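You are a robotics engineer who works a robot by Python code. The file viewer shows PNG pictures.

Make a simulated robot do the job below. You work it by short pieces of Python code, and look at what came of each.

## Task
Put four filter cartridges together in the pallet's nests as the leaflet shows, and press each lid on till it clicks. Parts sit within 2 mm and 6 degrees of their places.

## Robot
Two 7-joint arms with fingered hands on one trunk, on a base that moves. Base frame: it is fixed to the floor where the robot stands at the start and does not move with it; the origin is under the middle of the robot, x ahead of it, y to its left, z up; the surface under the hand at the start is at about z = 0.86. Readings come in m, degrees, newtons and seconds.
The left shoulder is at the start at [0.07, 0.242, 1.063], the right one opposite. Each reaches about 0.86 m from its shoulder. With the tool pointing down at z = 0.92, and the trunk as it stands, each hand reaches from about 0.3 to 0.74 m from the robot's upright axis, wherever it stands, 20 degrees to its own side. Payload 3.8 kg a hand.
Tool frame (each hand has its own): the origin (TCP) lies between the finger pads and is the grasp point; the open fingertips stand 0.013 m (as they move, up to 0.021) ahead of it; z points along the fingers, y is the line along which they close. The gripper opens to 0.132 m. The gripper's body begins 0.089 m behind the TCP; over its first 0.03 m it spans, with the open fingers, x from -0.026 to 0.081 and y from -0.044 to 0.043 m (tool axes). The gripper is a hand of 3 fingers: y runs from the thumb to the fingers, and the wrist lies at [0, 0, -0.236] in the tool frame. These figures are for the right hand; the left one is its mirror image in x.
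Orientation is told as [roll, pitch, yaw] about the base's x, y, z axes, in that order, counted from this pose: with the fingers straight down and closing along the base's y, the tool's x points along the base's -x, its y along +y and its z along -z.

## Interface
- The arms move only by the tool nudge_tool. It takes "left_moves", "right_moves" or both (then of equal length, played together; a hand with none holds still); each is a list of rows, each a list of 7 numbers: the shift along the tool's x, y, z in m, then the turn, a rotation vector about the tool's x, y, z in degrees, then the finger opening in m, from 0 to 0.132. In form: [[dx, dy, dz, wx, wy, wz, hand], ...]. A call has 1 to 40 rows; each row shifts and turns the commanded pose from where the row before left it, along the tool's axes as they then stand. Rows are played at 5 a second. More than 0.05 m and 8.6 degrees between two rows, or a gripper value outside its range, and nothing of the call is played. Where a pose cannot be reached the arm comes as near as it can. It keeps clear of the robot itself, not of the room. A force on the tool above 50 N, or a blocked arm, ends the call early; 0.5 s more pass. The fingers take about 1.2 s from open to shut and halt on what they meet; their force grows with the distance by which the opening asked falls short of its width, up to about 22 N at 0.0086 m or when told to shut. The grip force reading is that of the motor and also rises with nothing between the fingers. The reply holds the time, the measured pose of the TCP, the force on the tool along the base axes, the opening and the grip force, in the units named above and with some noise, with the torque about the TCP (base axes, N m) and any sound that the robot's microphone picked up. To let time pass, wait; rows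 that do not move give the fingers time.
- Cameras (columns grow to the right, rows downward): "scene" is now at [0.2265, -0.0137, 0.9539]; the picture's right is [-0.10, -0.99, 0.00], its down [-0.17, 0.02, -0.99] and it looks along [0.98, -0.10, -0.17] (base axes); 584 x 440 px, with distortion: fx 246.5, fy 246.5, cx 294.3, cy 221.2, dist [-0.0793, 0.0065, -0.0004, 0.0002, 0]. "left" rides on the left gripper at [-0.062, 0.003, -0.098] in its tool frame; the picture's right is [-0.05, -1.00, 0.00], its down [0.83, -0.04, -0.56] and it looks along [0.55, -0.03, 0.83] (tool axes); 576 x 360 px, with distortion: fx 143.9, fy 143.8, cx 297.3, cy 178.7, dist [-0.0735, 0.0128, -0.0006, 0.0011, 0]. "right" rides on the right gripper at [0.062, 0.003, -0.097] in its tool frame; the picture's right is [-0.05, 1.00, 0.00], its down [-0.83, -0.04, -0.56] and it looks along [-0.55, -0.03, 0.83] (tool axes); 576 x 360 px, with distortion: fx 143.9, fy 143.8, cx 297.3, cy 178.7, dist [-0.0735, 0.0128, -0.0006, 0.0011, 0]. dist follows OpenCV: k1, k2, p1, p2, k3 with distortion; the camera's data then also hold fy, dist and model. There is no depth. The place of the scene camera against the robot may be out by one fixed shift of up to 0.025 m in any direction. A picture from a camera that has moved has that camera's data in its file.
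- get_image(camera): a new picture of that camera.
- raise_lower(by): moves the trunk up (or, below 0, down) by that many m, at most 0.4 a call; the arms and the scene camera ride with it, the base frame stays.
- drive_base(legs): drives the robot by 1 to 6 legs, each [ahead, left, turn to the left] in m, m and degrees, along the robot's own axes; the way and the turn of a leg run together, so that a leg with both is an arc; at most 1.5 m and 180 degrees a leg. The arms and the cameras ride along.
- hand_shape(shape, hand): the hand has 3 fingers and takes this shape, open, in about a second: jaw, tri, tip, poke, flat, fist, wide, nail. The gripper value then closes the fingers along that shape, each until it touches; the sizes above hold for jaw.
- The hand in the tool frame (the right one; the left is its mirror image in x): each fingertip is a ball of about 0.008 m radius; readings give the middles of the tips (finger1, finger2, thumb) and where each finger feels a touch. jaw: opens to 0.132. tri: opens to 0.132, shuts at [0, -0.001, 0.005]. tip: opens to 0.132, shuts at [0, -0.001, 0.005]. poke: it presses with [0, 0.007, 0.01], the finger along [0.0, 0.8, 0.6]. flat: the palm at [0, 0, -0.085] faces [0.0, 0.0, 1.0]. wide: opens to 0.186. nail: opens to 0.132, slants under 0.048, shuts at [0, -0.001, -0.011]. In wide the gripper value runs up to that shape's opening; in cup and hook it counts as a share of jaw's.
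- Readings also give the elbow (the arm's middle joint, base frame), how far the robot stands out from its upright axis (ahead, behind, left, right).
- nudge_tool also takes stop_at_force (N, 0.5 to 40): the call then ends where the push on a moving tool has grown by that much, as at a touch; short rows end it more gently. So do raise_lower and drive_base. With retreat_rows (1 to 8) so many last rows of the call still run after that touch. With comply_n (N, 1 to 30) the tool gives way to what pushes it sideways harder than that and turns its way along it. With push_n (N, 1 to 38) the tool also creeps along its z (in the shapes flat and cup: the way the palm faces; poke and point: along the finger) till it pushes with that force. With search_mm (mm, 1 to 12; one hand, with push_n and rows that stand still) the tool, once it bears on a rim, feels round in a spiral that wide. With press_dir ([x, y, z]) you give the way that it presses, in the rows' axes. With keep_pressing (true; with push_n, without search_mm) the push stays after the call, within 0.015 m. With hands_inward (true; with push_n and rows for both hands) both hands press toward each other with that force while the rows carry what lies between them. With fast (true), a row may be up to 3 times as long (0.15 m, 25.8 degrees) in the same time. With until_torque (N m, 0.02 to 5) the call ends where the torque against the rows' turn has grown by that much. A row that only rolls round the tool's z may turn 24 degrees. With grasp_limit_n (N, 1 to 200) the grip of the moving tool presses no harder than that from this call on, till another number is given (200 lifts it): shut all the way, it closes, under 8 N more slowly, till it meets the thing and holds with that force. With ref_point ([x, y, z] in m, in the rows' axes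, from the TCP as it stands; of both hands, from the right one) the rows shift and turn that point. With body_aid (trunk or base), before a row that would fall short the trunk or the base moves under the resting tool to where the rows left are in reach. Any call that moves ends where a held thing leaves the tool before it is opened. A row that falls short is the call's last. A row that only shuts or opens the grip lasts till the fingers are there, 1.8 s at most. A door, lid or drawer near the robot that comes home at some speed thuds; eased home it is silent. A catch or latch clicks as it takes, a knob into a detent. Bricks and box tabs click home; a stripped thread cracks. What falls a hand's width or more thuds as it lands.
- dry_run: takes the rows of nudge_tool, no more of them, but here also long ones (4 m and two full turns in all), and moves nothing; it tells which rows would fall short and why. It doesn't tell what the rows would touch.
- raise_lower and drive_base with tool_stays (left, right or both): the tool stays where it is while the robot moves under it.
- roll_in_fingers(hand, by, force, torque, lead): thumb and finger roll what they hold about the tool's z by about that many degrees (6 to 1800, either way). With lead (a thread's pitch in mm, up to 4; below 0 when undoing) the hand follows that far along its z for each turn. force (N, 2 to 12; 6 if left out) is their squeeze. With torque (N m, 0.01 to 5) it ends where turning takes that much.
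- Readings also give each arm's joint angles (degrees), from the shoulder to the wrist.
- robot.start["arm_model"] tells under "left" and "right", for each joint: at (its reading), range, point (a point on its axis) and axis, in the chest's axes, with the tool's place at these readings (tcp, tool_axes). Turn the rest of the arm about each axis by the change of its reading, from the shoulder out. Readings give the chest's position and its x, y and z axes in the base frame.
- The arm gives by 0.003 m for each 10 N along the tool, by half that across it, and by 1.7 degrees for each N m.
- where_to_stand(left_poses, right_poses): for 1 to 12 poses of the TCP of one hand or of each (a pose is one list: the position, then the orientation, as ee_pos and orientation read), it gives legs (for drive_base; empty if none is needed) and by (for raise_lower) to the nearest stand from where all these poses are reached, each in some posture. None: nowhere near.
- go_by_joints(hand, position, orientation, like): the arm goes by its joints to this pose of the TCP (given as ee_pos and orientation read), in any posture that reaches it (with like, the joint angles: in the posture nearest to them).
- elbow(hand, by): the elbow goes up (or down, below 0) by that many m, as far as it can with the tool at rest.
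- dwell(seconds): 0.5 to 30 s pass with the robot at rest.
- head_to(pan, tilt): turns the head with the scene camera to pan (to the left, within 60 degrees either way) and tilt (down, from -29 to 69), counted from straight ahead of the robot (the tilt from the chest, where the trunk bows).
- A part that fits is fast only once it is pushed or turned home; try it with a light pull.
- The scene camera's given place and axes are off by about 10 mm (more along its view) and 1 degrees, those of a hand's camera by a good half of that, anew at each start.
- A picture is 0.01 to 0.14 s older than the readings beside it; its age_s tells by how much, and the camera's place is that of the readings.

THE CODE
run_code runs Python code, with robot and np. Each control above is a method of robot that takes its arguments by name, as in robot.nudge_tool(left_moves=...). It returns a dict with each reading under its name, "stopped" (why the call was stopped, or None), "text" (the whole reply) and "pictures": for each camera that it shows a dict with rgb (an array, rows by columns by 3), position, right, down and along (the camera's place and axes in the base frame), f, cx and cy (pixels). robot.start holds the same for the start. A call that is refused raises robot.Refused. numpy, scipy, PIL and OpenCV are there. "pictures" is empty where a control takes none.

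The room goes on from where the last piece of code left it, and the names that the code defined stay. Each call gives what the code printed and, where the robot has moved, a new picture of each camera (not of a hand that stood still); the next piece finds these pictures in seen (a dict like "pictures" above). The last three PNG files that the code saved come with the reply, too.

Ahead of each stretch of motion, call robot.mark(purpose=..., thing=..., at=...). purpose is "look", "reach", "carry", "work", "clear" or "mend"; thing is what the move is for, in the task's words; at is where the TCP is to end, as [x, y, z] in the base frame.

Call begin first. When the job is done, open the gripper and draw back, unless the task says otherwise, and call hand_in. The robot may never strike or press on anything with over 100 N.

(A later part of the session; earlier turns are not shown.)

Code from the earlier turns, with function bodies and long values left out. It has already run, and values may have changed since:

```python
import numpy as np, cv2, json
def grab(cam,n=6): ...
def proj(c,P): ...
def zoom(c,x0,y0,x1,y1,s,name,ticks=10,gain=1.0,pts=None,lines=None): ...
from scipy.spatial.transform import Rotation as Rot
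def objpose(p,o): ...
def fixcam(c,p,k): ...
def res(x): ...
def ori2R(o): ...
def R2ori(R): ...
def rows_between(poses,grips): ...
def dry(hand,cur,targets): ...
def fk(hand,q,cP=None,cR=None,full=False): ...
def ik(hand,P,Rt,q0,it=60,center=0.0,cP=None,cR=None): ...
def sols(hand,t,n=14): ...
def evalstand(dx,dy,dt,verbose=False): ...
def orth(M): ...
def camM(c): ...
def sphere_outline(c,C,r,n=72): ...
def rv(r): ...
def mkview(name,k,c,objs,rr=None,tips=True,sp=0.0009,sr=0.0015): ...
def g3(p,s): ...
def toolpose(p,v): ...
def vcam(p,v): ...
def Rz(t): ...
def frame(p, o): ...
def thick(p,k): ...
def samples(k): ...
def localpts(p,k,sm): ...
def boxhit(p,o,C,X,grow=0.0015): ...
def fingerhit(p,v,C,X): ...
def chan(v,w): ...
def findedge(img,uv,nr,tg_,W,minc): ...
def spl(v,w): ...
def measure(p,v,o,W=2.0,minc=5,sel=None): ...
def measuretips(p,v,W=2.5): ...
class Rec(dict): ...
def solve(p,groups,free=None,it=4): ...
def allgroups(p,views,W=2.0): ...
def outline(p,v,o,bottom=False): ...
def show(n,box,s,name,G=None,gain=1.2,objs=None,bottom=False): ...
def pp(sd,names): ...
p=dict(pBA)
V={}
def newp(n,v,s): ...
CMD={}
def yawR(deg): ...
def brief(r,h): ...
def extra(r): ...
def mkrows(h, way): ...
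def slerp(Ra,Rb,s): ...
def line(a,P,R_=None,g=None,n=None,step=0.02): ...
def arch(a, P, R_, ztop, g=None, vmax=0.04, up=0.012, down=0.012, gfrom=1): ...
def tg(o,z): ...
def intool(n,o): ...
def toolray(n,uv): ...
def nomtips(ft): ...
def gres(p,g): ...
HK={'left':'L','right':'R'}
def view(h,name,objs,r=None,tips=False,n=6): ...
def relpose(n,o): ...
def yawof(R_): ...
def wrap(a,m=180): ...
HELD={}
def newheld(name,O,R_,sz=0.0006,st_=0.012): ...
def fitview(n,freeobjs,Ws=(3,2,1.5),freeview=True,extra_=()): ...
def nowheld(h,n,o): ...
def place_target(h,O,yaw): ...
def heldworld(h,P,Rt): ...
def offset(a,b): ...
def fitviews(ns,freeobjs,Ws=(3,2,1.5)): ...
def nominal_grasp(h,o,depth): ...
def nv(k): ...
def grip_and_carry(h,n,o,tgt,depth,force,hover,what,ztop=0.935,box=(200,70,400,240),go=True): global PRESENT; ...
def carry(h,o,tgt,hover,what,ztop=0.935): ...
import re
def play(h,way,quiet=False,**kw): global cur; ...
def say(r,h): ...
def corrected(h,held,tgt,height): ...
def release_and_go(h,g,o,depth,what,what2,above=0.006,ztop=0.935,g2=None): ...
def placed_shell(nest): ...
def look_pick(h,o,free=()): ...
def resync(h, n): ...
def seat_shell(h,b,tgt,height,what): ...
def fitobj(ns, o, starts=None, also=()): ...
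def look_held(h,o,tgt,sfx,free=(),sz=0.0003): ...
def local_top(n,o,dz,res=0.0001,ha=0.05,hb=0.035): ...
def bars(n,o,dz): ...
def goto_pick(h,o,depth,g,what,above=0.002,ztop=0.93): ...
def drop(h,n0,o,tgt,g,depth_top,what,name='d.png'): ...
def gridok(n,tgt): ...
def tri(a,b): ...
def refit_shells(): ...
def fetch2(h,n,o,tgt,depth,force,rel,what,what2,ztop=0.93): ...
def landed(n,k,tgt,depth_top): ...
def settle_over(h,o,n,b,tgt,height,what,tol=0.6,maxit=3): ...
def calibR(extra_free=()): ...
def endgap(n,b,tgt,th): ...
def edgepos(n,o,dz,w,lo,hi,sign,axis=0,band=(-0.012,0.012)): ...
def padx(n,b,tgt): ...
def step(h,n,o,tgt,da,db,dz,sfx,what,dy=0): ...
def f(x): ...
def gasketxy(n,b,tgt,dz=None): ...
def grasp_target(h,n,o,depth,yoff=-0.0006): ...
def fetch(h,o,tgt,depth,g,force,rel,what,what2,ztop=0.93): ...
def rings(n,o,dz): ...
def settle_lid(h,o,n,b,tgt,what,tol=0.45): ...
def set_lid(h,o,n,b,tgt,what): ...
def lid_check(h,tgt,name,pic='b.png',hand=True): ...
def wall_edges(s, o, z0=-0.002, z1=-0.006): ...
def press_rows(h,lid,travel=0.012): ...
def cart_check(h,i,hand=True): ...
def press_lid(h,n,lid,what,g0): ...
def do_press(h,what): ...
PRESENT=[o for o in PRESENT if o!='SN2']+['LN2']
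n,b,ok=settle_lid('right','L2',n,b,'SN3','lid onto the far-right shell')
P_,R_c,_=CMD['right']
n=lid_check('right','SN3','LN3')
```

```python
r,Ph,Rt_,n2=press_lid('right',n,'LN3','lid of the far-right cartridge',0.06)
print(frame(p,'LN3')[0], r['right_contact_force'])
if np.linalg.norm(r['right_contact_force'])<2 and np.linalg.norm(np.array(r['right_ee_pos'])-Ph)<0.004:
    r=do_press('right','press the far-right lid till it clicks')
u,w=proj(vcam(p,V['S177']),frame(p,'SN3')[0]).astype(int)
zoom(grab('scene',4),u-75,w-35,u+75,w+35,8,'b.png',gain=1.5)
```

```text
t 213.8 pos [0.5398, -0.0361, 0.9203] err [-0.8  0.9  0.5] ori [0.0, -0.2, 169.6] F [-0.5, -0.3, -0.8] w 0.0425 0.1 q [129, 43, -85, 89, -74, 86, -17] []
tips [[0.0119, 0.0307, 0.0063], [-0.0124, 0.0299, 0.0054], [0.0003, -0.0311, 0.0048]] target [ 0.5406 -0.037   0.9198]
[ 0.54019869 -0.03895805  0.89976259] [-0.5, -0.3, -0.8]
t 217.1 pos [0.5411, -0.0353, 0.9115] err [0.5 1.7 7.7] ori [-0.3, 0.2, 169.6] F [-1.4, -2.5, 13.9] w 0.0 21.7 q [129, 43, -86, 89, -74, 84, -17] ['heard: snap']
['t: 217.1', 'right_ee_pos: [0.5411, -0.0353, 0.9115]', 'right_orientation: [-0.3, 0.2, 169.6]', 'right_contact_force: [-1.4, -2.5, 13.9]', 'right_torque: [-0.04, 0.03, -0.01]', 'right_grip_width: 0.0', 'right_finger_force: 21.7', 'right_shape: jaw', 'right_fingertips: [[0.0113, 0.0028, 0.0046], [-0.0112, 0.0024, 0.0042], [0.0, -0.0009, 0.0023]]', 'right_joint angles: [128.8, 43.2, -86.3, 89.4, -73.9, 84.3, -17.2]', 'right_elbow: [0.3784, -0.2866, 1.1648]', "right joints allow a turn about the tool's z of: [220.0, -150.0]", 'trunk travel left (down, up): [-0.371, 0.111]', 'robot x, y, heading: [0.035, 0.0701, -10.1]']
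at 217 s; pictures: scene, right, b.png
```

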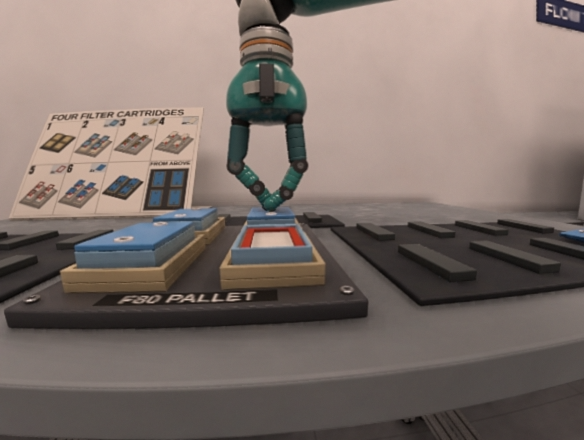

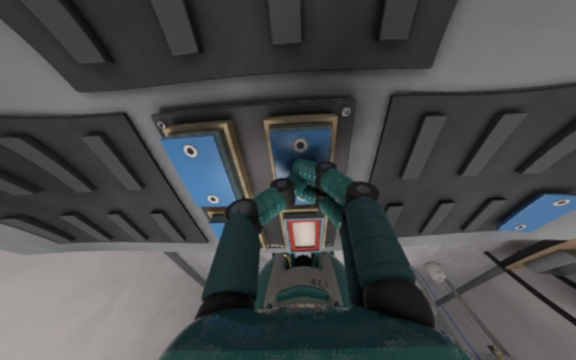

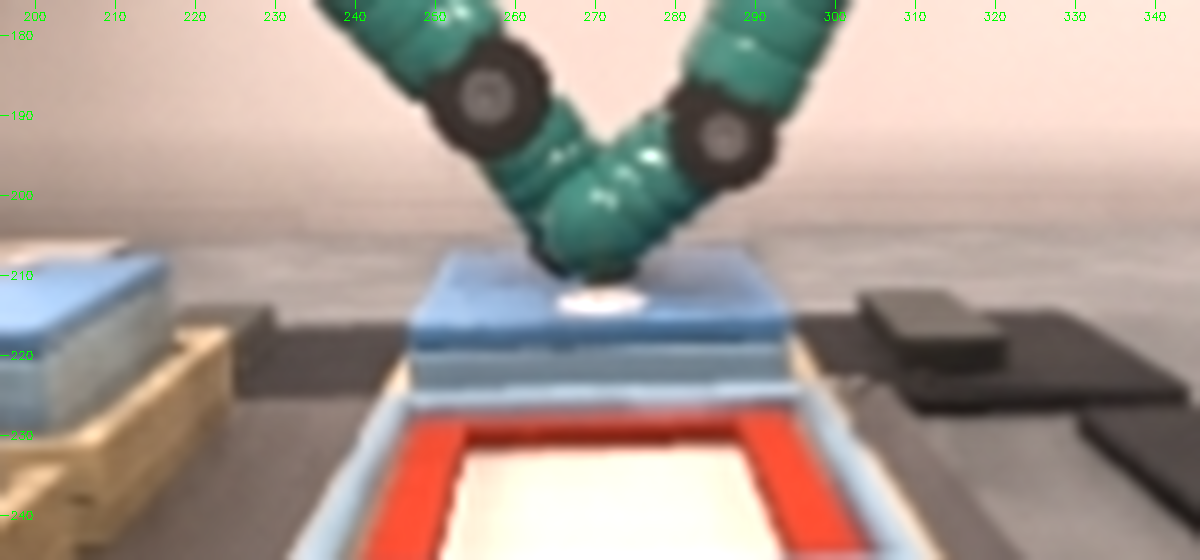

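```python
print({k:round(float(v),4) for k,v in p.items() if not re.match(r'^(R|S|Lf|l|r)\d+',k) and not re.match(r'^[GPKLS]N?\d',k) and np.isscalar(v)})
print([k for k in p if k.startswith('L3')],[p[k] for k in p if k.startswith('L3')])
print(list(V.keys())[-40:])
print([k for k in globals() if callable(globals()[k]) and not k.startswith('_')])
print(CMD['right'][0])
```

```text
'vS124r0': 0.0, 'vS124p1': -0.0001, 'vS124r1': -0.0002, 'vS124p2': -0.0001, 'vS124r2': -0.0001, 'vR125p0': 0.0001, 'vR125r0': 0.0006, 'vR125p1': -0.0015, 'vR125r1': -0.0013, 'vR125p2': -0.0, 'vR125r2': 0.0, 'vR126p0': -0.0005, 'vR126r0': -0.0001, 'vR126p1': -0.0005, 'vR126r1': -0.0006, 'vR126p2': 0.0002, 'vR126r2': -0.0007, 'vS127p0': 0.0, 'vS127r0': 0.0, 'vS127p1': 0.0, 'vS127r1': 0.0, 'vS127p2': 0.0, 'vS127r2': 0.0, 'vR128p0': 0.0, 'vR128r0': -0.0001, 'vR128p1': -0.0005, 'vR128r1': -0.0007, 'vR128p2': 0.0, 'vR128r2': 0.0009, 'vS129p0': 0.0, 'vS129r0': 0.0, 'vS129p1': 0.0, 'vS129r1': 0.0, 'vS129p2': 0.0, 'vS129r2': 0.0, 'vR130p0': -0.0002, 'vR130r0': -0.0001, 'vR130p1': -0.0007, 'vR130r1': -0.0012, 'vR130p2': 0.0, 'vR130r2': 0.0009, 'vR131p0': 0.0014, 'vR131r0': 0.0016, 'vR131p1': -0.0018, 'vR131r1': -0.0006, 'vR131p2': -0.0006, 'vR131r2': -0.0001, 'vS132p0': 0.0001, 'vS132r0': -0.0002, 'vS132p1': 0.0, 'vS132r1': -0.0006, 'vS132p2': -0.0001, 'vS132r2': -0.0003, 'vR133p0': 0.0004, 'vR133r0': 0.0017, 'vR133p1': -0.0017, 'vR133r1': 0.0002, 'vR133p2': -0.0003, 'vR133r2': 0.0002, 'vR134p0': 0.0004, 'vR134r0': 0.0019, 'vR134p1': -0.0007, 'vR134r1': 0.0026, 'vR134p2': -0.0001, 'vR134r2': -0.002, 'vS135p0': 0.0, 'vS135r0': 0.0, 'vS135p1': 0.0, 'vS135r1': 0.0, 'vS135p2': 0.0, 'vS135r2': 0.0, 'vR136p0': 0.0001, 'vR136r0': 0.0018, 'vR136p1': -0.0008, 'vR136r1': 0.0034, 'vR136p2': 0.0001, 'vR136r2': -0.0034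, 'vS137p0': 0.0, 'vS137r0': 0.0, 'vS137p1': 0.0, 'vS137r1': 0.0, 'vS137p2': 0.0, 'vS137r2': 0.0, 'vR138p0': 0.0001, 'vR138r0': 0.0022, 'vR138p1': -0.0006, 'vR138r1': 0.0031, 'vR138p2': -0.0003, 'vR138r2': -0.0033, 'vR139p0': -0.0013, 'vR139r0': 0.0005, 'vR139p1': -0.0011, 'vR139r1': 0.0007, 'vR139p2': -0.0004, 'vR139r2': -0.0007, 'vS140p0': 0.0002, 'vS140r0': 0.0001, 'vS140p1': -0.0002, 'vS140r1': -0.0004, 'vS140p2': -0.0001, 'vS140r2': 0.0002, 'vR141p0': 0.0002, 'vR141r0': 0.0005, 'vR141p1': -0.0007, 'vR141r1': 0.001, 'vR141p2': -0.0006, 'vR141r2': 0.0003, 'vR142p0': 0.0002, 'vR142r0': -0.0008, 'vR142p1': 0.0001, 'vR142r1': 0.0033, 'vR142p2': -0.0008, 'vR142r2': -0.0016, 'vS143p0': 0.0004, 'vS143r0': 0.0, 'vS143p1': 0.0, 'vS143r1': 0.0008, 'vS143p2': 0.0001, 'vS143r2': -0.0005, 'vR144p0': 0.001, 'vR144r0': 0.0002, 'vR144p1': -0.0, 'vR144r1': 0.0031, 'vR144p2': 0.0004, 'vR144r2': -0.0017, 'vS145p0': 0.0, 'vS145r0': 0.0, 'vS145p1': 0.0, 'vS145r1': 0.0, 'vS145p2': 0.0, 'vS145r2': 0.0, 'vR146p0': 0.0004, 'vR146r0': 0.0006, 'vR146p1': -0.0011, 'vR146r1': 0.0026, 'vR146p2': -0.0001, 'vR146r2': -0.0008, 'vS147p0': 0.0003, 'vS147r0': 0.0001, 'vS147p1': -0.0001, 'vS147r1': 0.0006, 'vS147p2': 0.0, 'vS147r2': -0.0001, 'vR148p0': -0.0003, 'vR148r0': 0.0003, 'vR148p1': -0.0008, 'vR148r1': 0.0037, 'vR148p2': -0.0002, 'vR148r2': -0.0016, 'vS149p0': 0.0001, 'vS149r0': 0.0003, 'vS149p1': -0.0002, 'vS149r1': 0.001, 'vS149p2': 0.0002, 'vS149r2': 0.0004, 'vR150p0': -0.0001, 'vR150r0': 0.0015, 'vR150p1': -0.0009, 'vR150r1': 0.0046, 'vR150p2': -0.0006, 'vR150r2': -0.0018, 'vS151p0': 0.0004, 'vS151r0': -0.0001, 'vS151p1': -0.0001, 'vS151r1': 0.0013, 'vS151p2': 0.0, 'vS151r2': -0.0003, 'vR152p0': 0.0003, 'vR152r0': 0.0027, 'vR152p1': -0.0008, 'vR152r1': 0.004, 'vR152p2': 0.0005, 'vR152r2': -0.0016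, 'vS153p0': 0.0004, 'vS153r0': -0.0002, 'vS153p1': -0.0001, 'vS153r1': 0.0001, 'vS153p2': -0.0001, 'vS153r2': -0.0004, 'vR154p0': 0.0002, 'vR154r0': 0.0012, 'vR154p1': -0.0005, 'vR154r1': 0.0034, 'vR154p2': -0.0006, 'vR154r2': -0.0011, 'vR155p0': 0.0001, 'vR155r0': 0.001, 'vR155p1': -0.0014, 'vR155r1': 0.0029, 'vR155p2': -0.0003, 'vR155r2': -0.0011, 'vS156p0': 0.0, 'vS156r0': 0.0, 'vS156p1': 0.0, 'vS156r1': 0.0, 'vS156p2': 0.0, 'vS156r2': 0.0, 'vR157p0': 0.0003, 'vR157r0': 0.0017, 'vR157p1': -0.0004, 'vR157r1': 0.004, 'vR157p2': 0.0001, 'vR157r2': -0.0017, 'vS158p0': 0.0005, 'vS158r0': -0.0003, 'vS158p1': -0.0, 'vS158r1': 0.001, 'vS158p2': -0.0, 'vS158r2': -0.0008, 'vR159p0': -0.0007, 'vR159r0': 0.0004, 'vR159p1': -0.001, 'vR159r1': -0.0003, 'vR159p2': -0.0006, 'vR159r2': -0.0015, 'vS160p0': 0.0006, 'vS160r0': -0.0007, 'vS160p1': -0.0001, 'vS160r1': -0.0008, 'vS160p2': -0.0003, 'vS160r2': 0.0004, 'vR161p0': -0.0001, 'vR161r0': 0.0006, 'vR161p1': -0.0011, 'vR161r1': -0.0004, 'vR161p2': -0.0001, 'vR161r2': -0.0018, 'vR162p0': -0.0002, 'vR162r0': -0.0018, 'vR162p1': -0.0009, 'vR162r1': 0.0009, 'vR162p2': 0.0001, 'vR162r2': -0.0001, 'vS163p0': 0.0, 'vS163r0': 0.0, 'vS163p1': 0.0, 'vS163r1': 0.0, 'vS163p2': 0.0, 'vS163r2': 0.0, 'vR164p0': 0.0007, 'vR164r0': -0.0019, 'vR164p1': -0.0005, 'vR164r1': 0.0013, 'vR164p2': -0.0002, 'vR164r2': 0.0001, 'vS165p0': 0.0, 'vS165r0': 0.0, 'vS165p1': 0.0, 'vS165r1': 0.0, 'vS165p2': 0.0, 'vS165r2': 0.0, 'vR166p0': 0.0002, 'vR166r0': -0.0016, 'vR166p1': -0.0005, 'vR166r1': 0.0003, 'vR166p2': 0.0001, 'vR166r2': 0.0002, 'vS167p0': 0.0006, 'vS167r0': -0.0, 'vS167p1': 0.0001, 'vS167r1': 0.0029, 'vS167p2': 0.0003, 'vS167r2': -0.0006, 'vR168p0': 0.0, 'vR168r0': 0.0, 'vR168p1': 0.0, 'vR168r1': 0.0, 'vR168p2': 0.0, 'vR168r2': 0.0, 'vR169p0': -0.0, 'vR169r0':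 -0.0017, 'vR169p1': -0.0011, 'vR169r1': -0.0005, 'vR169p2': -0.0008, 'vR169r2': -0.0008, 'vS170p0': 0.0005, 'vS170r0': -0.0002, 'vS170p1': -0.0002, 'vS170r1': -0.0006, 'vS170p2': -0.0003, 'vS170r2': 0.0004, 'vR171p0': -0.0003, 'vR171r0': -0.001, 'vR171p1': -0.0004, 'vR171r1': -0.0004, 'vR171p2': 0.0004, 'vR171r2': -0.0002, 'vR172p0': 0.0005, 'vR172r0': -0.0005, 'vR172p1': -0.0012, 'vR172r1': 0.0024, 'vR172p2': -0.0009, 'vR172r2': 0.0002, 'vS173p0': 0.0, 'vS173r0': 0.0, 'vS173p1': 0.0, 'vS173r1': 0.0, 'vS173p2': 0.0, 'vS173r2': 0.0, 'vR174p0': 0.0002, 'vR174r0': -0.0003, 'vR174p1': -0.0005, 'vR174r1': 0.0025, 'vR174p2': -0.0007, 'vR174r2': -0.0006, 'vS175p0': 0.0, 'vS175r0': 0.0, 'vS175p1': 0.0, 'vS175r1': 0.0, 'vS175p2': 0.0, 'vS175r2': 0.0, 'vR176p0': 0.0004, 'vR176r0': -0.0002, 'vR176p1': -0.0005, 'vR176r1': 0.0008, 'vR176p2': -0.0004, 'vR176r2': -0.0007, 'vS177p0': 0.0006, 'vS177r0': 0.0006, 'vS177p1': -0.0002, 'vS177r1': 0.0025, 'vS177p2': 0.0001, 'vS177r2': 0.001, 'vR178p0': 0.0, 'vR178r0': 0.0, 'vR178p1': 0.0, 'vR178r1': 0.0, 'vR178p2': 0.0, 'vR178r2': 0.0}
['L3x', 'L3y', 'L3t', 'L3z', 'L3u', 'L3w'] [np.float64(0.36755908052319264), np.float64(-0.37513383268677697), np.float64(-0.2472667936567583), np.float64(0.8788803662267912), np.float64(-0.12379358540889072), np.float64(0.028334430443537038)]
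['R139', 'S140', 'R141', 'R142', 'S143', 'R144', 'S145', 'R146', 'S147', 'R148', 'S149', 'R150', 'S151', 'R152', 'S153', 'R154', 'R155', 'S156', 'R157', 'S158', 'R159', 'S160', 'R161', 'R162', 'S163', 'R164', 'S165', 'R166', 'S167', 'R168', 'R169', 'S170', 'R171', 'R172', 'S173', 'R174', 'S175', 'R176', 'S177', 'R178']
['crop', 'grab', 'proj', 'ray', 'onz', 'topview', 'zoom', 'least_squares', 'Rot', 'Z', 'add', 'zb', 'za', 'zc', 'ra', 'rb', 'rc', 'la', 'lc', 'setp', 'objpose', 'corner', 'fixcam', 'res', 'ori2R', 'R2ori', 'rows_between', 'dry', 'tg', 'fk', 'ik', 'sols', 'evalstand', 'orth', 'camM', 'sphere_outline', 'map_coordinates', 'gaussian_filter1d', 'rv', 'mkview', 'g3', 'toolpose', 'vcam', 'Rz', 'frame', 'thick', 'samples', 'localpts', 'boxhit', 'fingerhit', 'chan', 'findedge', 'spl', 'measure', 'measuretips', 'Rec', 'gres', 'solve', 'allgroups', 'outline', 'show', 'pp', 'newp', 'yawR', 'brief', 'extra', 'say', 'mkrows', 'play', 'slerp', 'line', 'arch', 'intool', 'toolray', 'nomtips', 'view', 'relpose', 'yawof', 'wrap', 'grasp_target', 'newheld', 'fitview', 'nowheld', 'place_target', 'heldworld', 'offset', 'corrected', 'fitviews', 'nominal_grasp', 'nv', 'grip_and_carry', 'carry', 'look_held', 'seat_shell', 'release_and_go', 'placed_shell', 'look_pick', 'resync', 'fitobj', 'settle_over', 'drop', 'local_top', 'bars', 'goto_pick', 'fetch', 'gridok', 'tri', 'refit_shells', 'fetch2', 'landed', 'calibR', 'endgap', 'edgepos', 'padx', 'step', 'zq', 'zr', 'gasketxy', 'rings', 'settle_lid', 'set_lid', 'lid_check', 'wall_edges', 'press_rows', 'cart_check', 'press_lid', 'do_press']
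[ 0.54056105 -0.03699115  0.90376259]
at 217 s; pictures: none, as the robot has not moved
```

```python
print({k:round(float(v),4) for k,v in p.items() if not k.startswith('v') and not re.match(r'^[A-Z]+N?\d',k)})
print(frame(p,'L3')[0],Rot.from_matrix(frame(p,'L3')[1]).as_euler('xyz',degrees=True))
for nm in ['R161','R169','R171']:
    print(nm,toolpose(p,V[nm])[0].round(4))
A=zoom(V['R169']['c'],100,0,480,230,4,'a.png',gain=1.8)
B=zoom(V['R161']['c'],100,0,480,230,4,'b.png',gain=1.8)
C=zoom(V['S175']['c'],440,205,584,300,10,'c.png',gain=2.0)
```

```text
{'Px': 0.4965, 'Py': 0.0183, 'Pt': -0.1889, 'pa': 0.1083, 'pb': 0.0962, 'Na': 0.093, 'Nb': 0.0631, 'Nw': 0.0056, 'Nztop': 0.886, 'Nzmid': 0.8799, 'Nzbot': 0.874, 'Pa': 0.2401, 'Pb': 0.1972, 'zt': 0.8628, 'Sa': 0.0799, 'Sb': 0.0498, 'Sztop': 0.8914, 'Szbot': 0.876, 'Ga': 0.0719, 'Gb': 0.0419, 'Gztop': 0.8774, 'Gzbot': 0.875, 'Fa': 0.0719, 'Fb': 0.0422, 'Fztop': 0.8796, 'Fzbot': 0.8768, 'Ka': 0.0728, 'Kb': 0.0425, 'Kztop': 0.8769, 'Kzbot': 0.8759, 'La': 0.0793, 'Lb': 0.0496, 'Lztop': 0.88, 'Lzbot': 0.8786, 'Szmid': 0.8799, 'TLx': 0.551, 'TLy': 0.3155, 'TRx': 0.4434, 'TRy': -0.2697, 'Ta': 0.2247, 'Tb': 0.3253, 'Tztop': 0.8661, 'cSp0': -0.0023, 'cSr0': -0.0033, 'cSp1': 0.0142, 'cSr1': 0.0009, 'cSp2': -0.0067, 'cSr2': 0.0086, 'cRp0': -0.0022, 'cRr0': -0.0032, 'cRp1': -0.0058, 'cRr1': 0.003, 'cRp2': -0.0103, 'cRr2': 0.0065, 'cLp0': 0.0009, 'cLr0': 0.0116, 'cLp1': -0.0002, 'cLr1': 0.0023, 'cLp2': 0.012, 'cLr2': 0.0046, 'Nh': 0.0132, 'Sh': 0.0172, 'Gh': 0.003, 'Fh': 0.005, 'Kh': 0.0027, 'Lh': 0.0032, 'Sw': 0.0025, 'Kw': 0.0061, 'tipr': 0.0078, 'cSf': 0.0, 'cSu': -0.6936, 'cSv': 0.0096, 'bSN': 0.2412, 'bSS': -0.0717, 'bSG': 0.4484, 'bSF': 0.15, 'bSK': -0.031, 'bSL': 0.2559, 'cLf': -0.0022, 'cLu': -0.2904, 'cLv': -0.4971, 'bLN':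 0.3435, 'bLS': 0.2505, 'bLG': 0.6898, 'bLF': 0.2508, 'bLK': 0.3434, 'bLL': 0.3551, 'cRf': -0.0003, 'cRu': -0.2268, 'cRv': -0.8415, 'bRN': 0.1533, 'bRS': 0.0273, 'bRG': 0.5082, 'bRF': 0.2445, 'bRK': 0.2378, 'bRL': 0.2713}
[ 0.36755908 -0.37513383  0.87888037] [ -7.09474291   1.61929862 -14.26773479]
R161 [ 0.3885 -0.227   0.8835]
R169 [ 0.3736 -0.3065  0.8936]
R171 [ 0.3731 -0.3056  0.8842]
at 217 s; pictures: a.png, b.png, c.png
```

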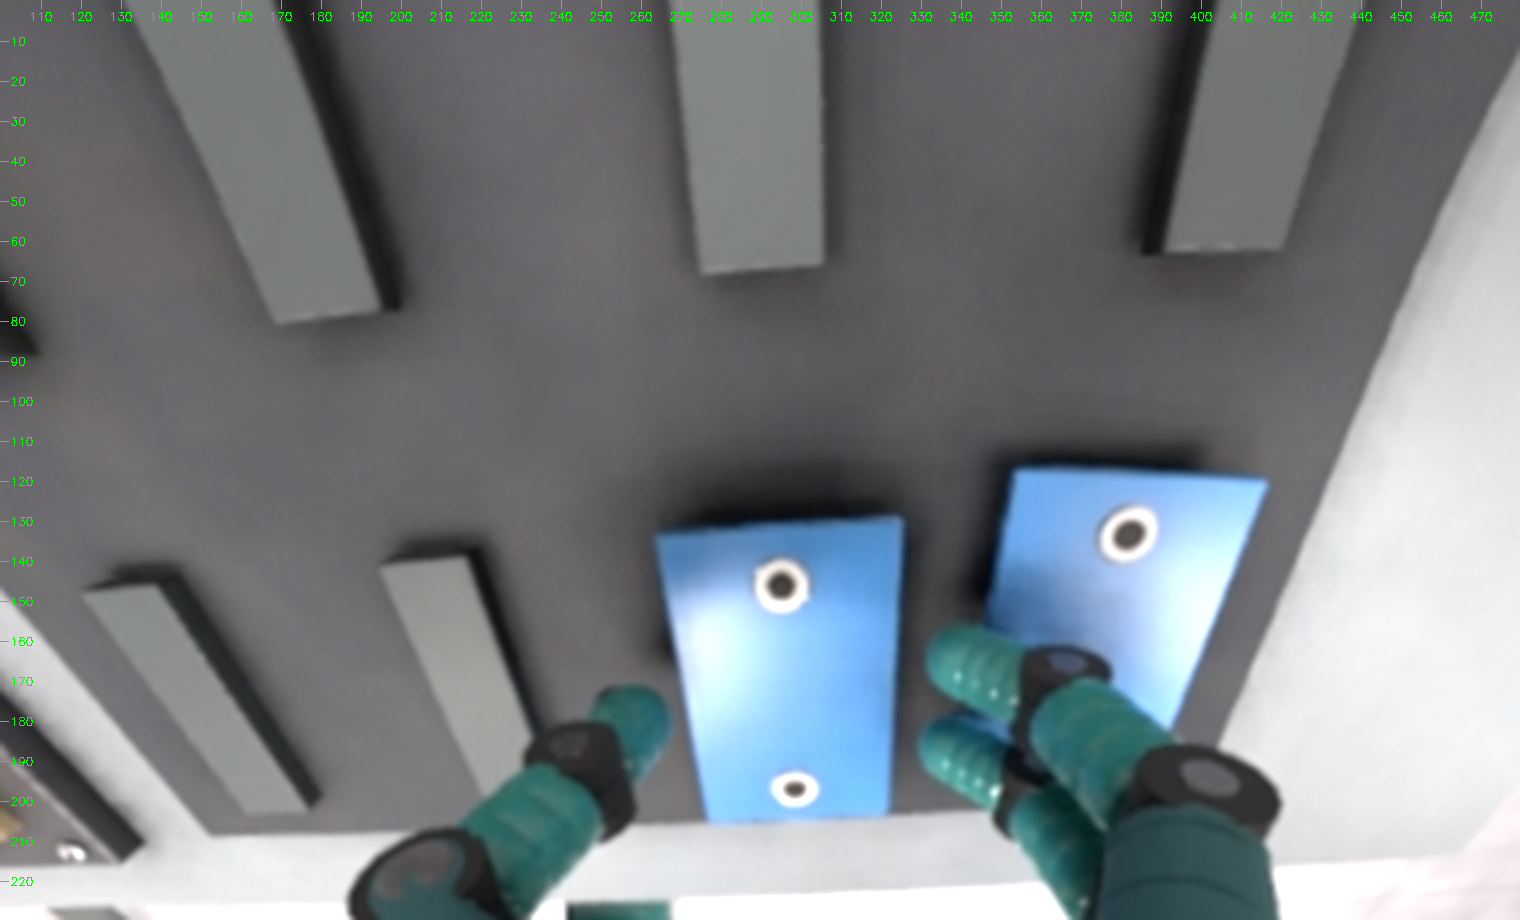

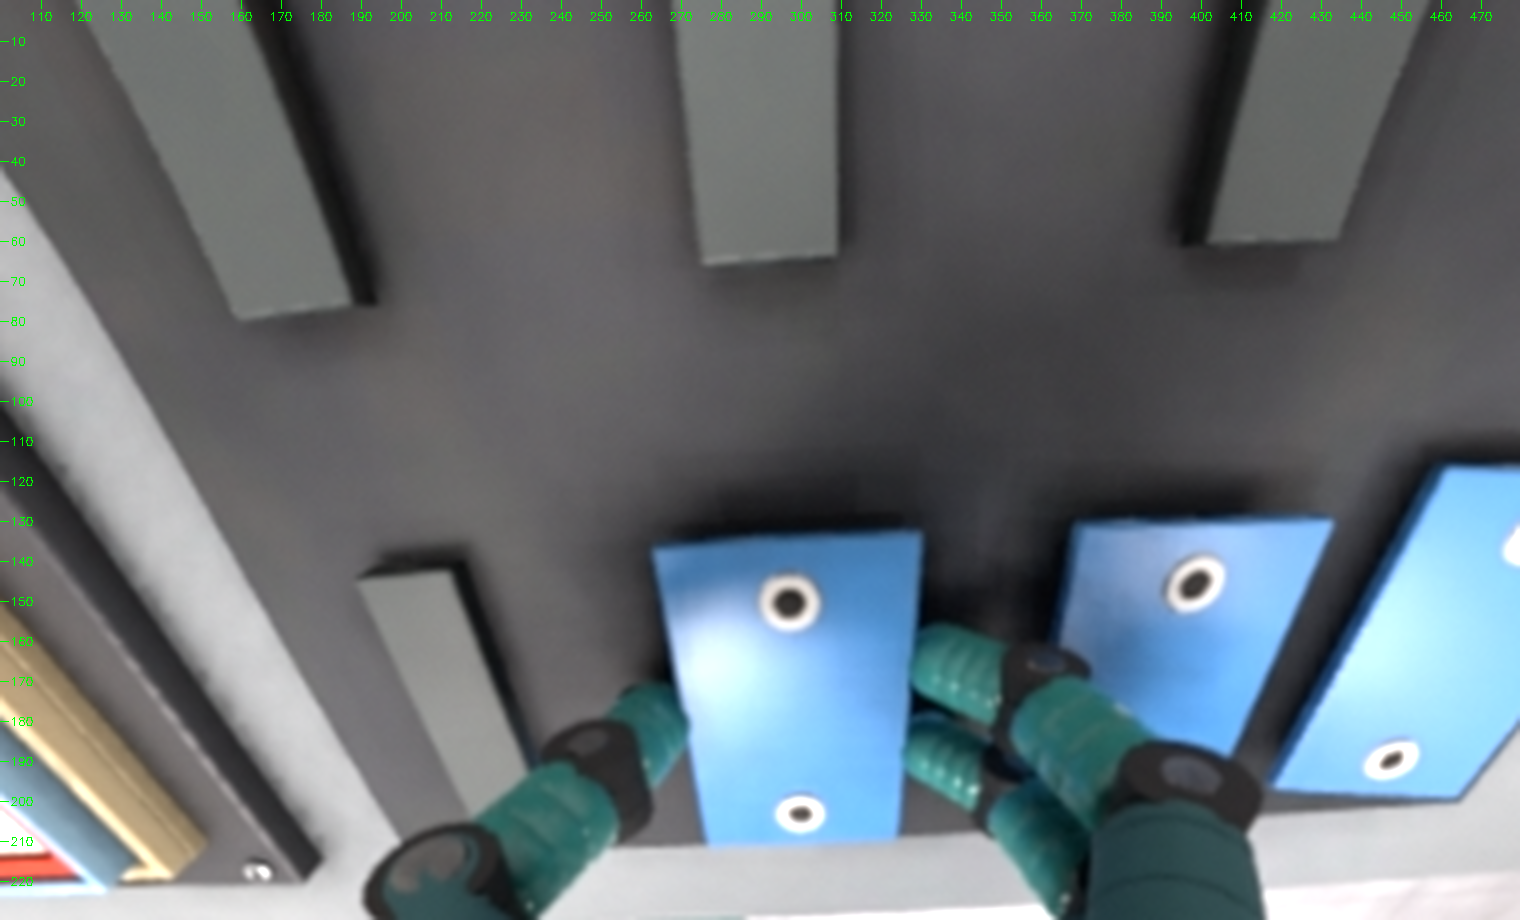

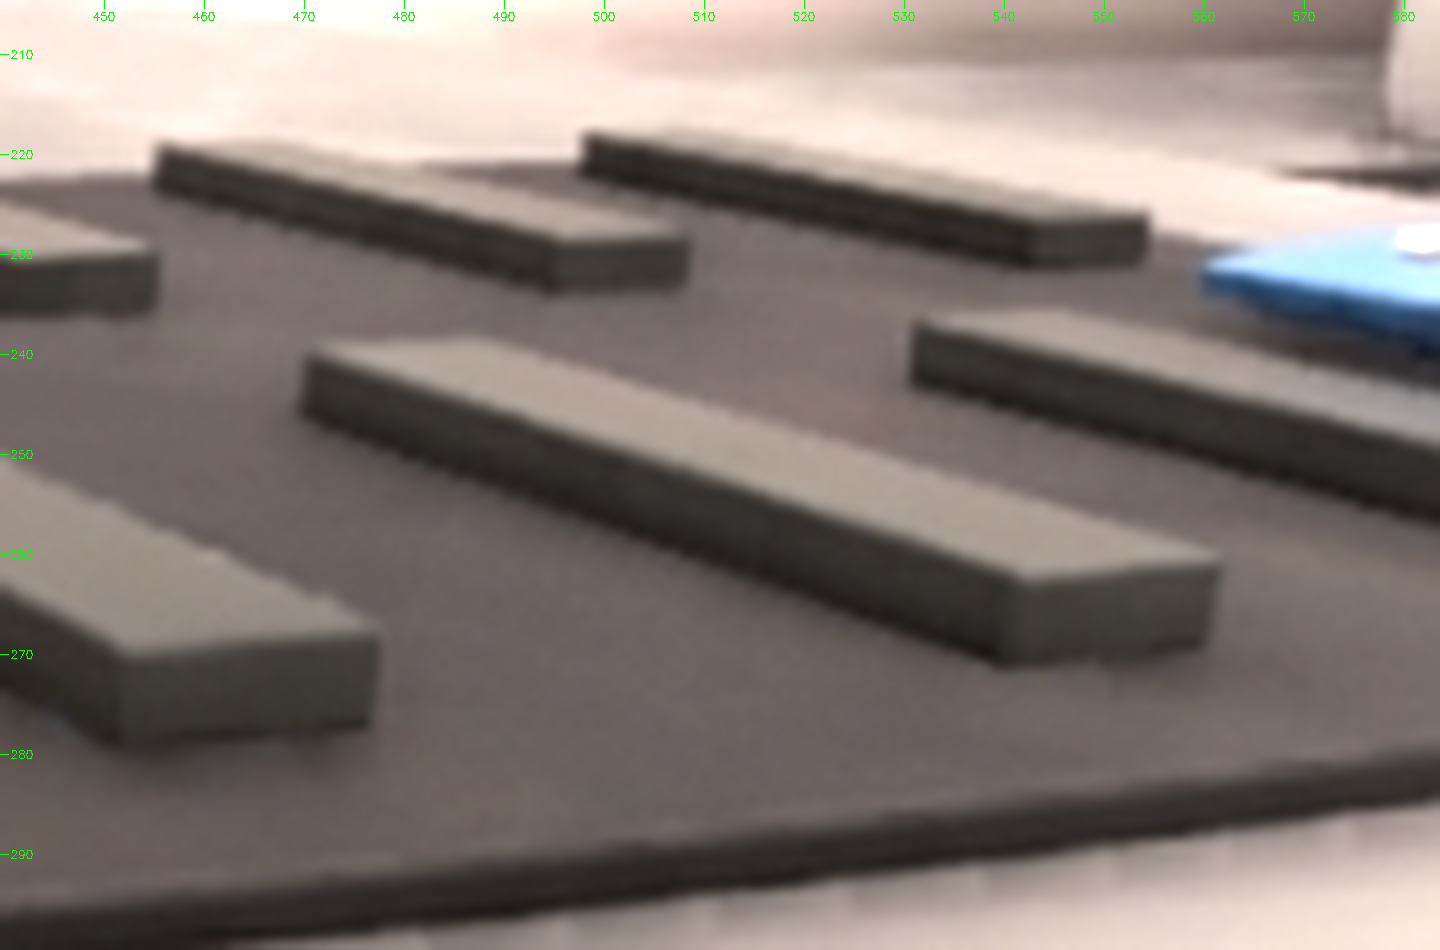

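```python
PRESENT=[o for o in PRESENT if o!='SN3']+['LN3']
O,Rb=frame(p,'SN3');newheld('LN3',O+[0,0,0.0042],Rb,sz=0.001,st_=0.01)
def l3_grasp(roll_short=1.5,zthumb=0.8755):
    O,R_=frame(p,'L3');Rl=R_@Rot.from_euler('x',roll_short,degrees=True).as_matrix()
    Rg=Rl@np.diag([1.,-1,-1]);Pg=O-Rg@np.array([0,-0.0005,0.0035])
    th=Pg+Rg@np.array([0,-0.0328,0.0042]);Pg=Pg+[0,0,max(0,zthumb-th[2])]
    for nm,t in [('thumb',[0,-0.0328,0.0042]),('f1',[0.012,0.032,0.005]),('f2',[-0.012,0.032,0.005])]:
        q=Pg+Rg@np.array(t);print(nm,q.round(4),'in lid',((q-O)@R_*1e3).round(1))
    return Pg,Rg
h='right';Pg,Rg=l3_grasp();print(Pg,R2ori(Rg))
P0,R0_,g=CMD[h];st=(P0+[0,0,0.018],R0_,0.0)
way=[st]+arch(st,Pg+[0,0,0.011],Rg,0.94,up=0.010,down=0.016,g=0.059,gfrom=1);way.append(way[-1])
for w_ in way: print(w_[0].round(4),np.round(R2ori(w_[1]),1),w_[2])
print(robot.dry_run(right_moves=mkrows(h,way))['text'][:600])
```

```text
thumb [ 0.3754 -0.344   0.8755] in lid [-0.  32.3  0.6]
f1 [ 0.3712 -0.4096  0.8807] in lid [ 12.  -32.5  -1.9]
f2 [ 0.348  -0.4037  0.8814] in lid [-12.  -32.5  -1.9]
[ 0.36761727 -0.37531     0.88287477] [  5.59474291  -1.61929862 165.73226521]
[ 0.5406 -0.037   0.9218] [  0.    0.  169.6] 0.0
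[ 0.5406 -0.037   0.9297] [  0.    0.  169.6] 0.0
[ 0.5379 -0.0421  0.9392] [ 1.000e-01 -0.000e+00  1.695e+02] 0.059
[ 0.5293 -0.0589  0.94  ] [ 4.000e-01 -1.000e-01  1.693e+02] 0.059
[ 0.5159 -0.0852  0.94  ] [  0.8  -0.3 169. ] 0.059
[ 0.498  -0.1203  0.94  ] [  1.4  -0.4 168.6] 0.059
[ 0.48   -0.1555  0.94  ] [  1.9  -0.6 168.2] 0.059
[ 0.462  -0.1907  0.94  ] [  2.5  -0.8 167.8] 0.059
[ 0.444  -0.2259  0.94  ] [  3.1  -1.  167.4] 0.059
[ 0.426  -0.2611  0.94  ] [  3.7  -1.1 167. ] 0.059
[ 0.408  -0.2963  0.94  ] [  4.3  -1.3 166.6] 0.059
[ 0.39   -0.3315  0.94  ] [  4.9  -1.4 166.2] 0.059
[ 0.3734 -0.3639  0.9334] [  5.4  -1.6 165.9] 0.059
[ 0.3678 -0.3749  0.9155] [  5.6  -1.6 165.7] 0.059
[ 0.3676 -0.3753  0.902 ] [  5.6  -1.6 165.7] 0.059
[ 0.3676 -0.3753  0.8939] [  5.6  -1.6 165.7] 0.059
[ 0.3676 -0.3753  0.8939] [  5.6  -1.6 165.7] 0.059
every row is in reach
right fingertips at the last pose, as now bent (base frame): [[0.379, -0.379, 0.89], [0.356, -0.373, 0.891], [0.368, -0.373, 0.892]]
at 217 s; pictures: scene
```

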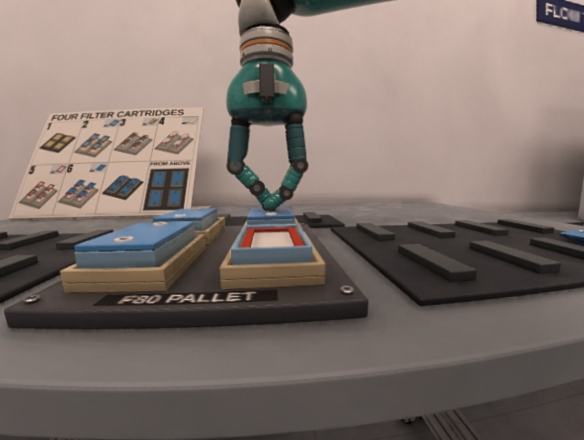

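```python
way=[st]+arch(st,Pg+[0,0,0.012],Rg,0.94,up=0.010,down=0.016,g=0.059,gfrom=1);way.append(way[-1])
robot.mark(purpose='reach',thing='last lid, for the near-right cartridge',at=Pg.tolist())
r=play(h,way)
n,s=look_pick(h,'L3');resync(h,n)
G,sd=fitviews([n,'R169','R171','R161'],['L3']);print('L3',intool(n,'L3'),frame(p,'L3')[0],Rot.from_matrix(frame(p,'L3')[1]).as_euler('xyz',degrees=True))
print('tool',toolpose(p,V[n])[0],R2ori(toolpose(p,V[n])[1]))
show(n,(170,70,420,240),5,'a.png',G,objs=['L3'],gain=1.5)
u,w=proj(vcam(p,V['S177']),frame(p,'SN3')[0]).astype(int)
zoom(V[s]['c'],u-75,w-35,u+75,w+35,8,'b.png',gain=1.5)
```

```text
t 220.8 pos [0.3683, -0.3738, 0.8964] err [0.7 1.5 1.5] ori [5.5, -1.6, 165.7] F [-0.6, 0.1, 0.9] w 0.0588 0.1 q [116, 104, -86, 123, -79, 88, -42] []
R179 S180 L3 in tool (array([ 0.31, -0.72, 16.99]), array([ 0.43, -0.14, -0.44]))
L3 (array([ 0.32, -0.77, 16.91]), array([-0.07,  0.02, -0.33])) [ 0.36757507 -0.37517366  0.87910177] [ -5.61974137   1.5999219  -14.04015429]
tool [ 0.36793506 -0.37436564  0.89601309] [  5.56218719  -1.59095453 165.62455897]
at 221 s; pictures: scene, right, a.png, b.png
```

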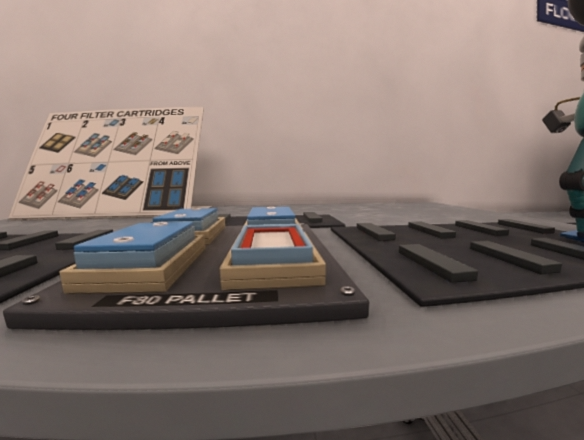

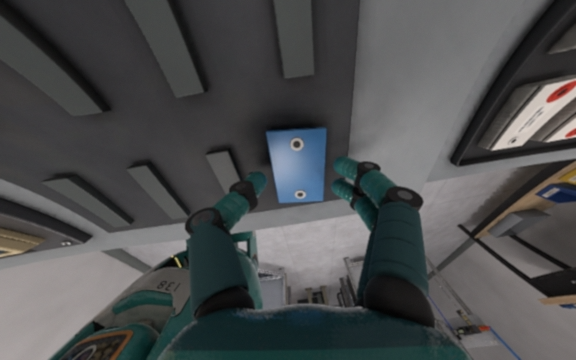

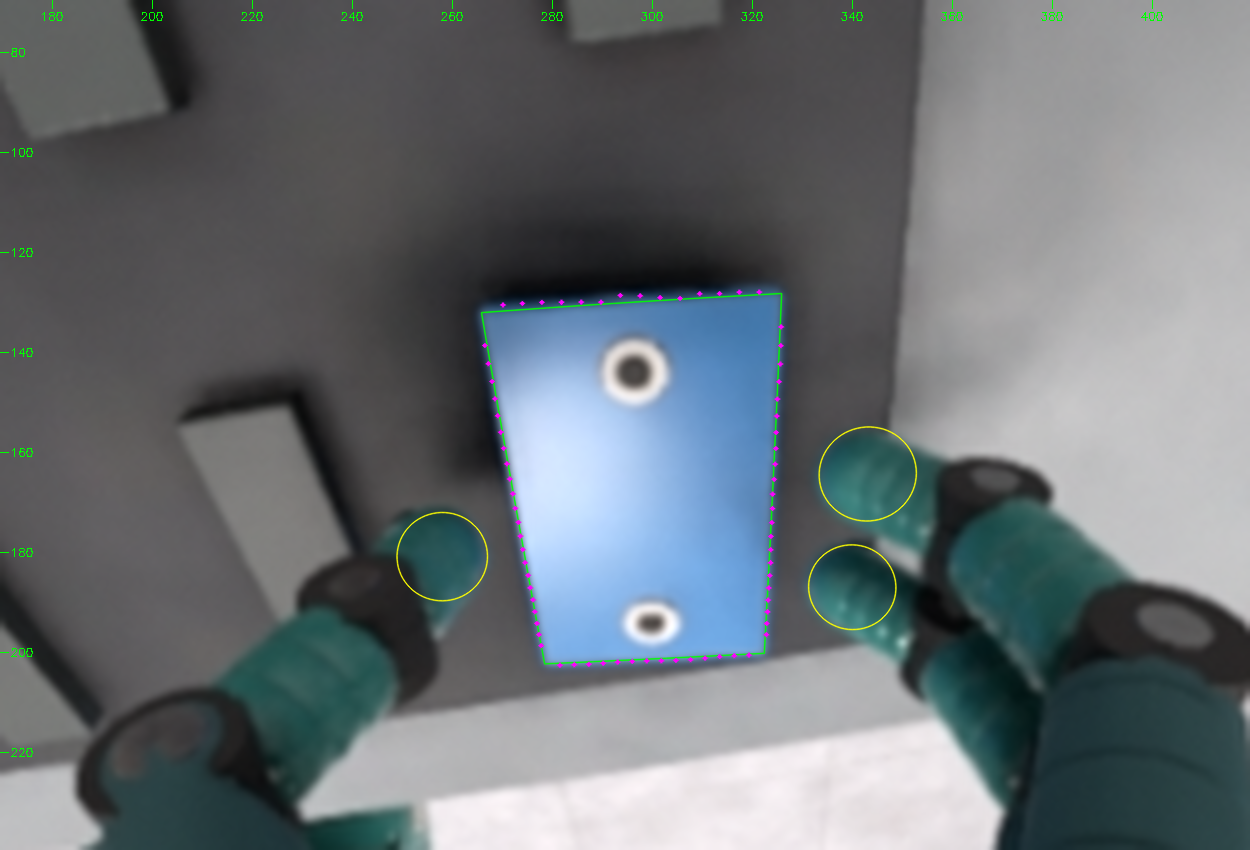

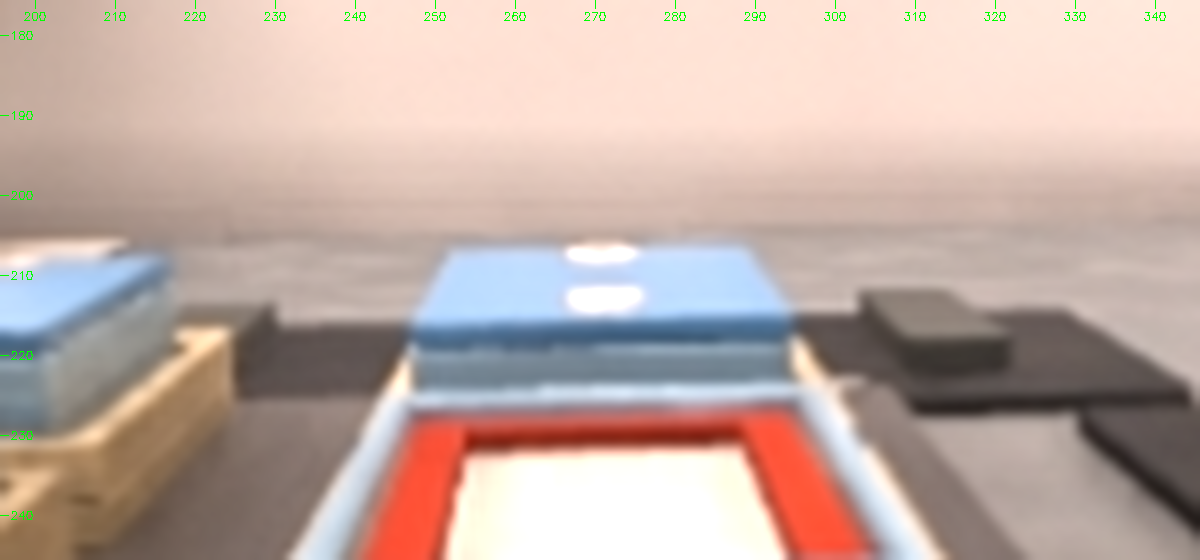

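```python
resync(h,n);Pc,Rc,g=CMD[h];Pn=Pc+Rc@np.array([0,0,0.0131])
robot.mark(purpose='reach',thing='last lid, for the near-right cartridge',at=Pn.tolist())
r=play(h,[(Pc+Rc@np.array([0,0,0.009]),Rc,g),(Pn,Rc,g),(Pn,Rc,g),(Pn,Rc,0.0)],grasp_limit_n=6)
PRESENT=[x for x in PRESENT if x!='L3']
a='L3a';newheld(a,*frame(p,'L3'));n2=nv(HK[h]);view(h,n2,PRESENT+[a])
G,sd=fitviews([n2],[a]);print('in hand',intool(n2,a));nowheld(h,n2,a)
show(n2,(200,70,400,240),5,'a.png',G,objs=[a])
print(HELD[h])
O,R_=frame(p,'SN1');Pt,Rt=place_target(h,O+[0,0,0.010],yawof(R_));print(Pt,R2ori(Rt))
Ow,Rw=heldworld(h,Pt,Rt);print((Ow-O)*1e3,Rot.from_matrix(R_.T@Rw).as_rotvec(degrees=True))
```

```text
t 222.7 pos [0.3682, -0.374, 0.8833] err [0.9 1.5 0.3] ori [5.3, -1.7, 165.6] F [0.0, 0.5, 1.6] w 0.0476 6.0 q [114, 104, -87, 124, -80, 86, -42] ['right_mean force: [0.04, 0.2, 2.15]', 'right_touch: [[0.0109, 0.0252, 0.0048], [-0.0121, 0.0251, 0.0048], [0.0012, -0.0279, 0.0059]]']
in hand (array([ 0.31, -0.54,  3.81]), array([ 0.14,  0.07, -0.42]))
(array([ 0.00031359, -0.00054266,  0.00380854]), array([[ 0.99997292, -0.00725717, -0.00122177],
       [-0.00725406, -0.99997049,  0.00252899],
       [-0.00124008, -0.00252006, -0.99999606]]))
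[ 0.43345553 -0.01859101  0.90922468] [  0.           0.         168.77048873]
[ 0.  0. 10.] [ 1.44484322e-01 -7.13806409e-02 -8.81625378e-05]
at 223 s; pictures: scene, right, a.png
```

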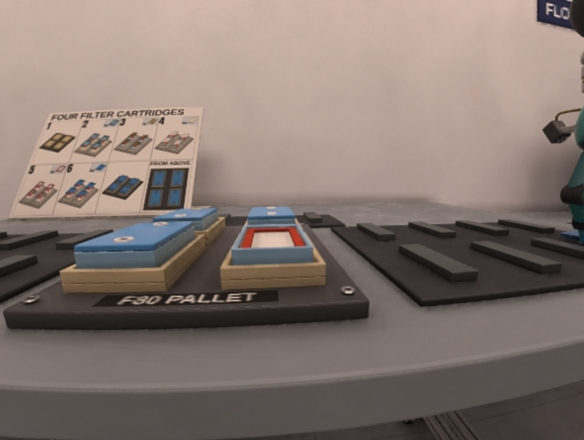

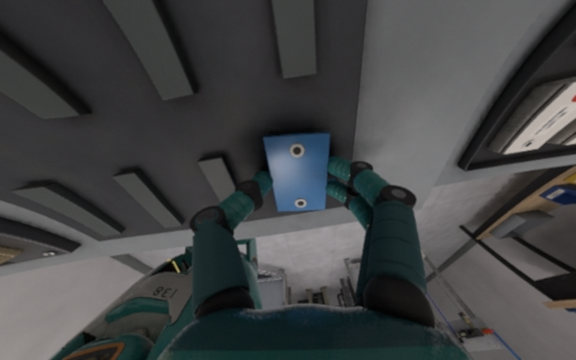

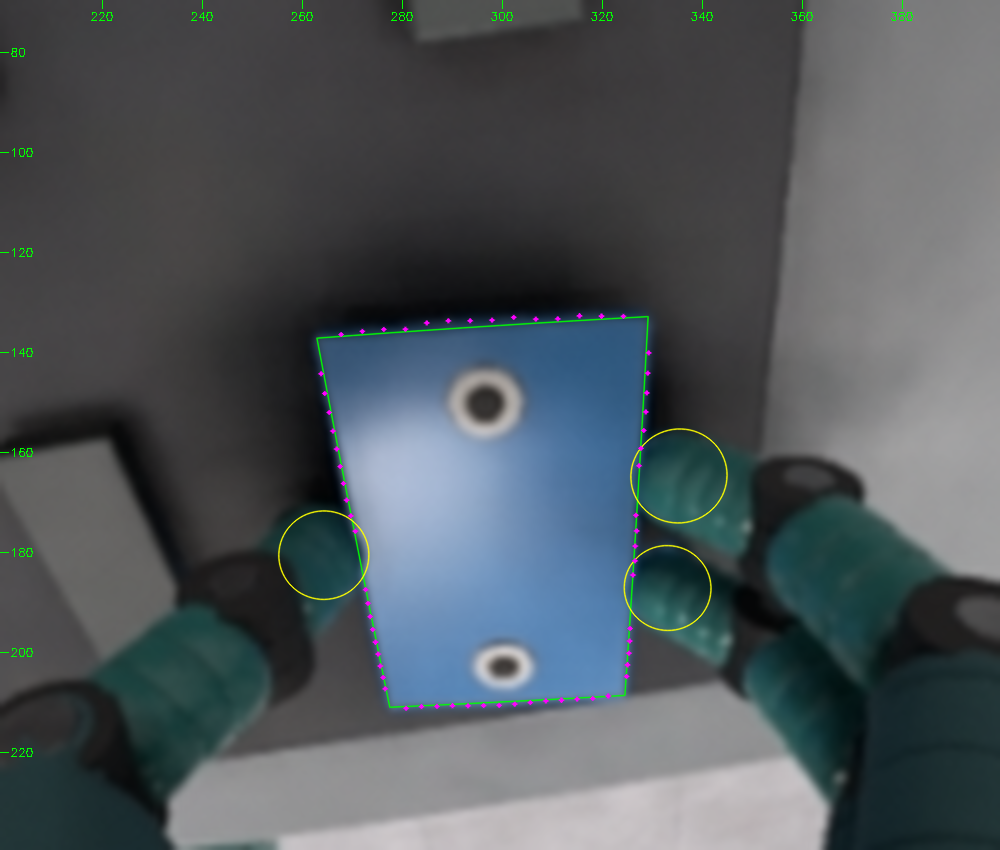

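```python
n,s,b=carry('right','L3','SN1',0.0095,'last lid onto the near-right shell',ztop=0.933)
print(rings(n,'SN1',offset(b,'SN1')[0][2]*1e-3))
```

```text
t 226.1 pos [0.4331, -0.0179, 0.9083] err [-0.4  0.7 -0.4] ori [-0.1, -0.1, 169.1] F [-0.2, 0.2, 0.4] w 0.0465 6.1 q [132, 48, -86, 114, -73, 80, 3] ['right_touch: [[0.0111, 0.0236, 0.005], [-0.0128, 0.0247, 0.005], [0.0, -0.0267, 0.0051]]']
R182 S183 in hand (array([ 0.69, -0.72,  4.25]), array([ 0.09, -0.17, -0.43])) to target (array([ 0.13, -0.79,  8.89]), array([0.13, 0.27, 0.22]))
(array([-0.91, -0.45]), 0.36, 56.37)
at 226 s; pictures: scene, right, b.png, c.png
```

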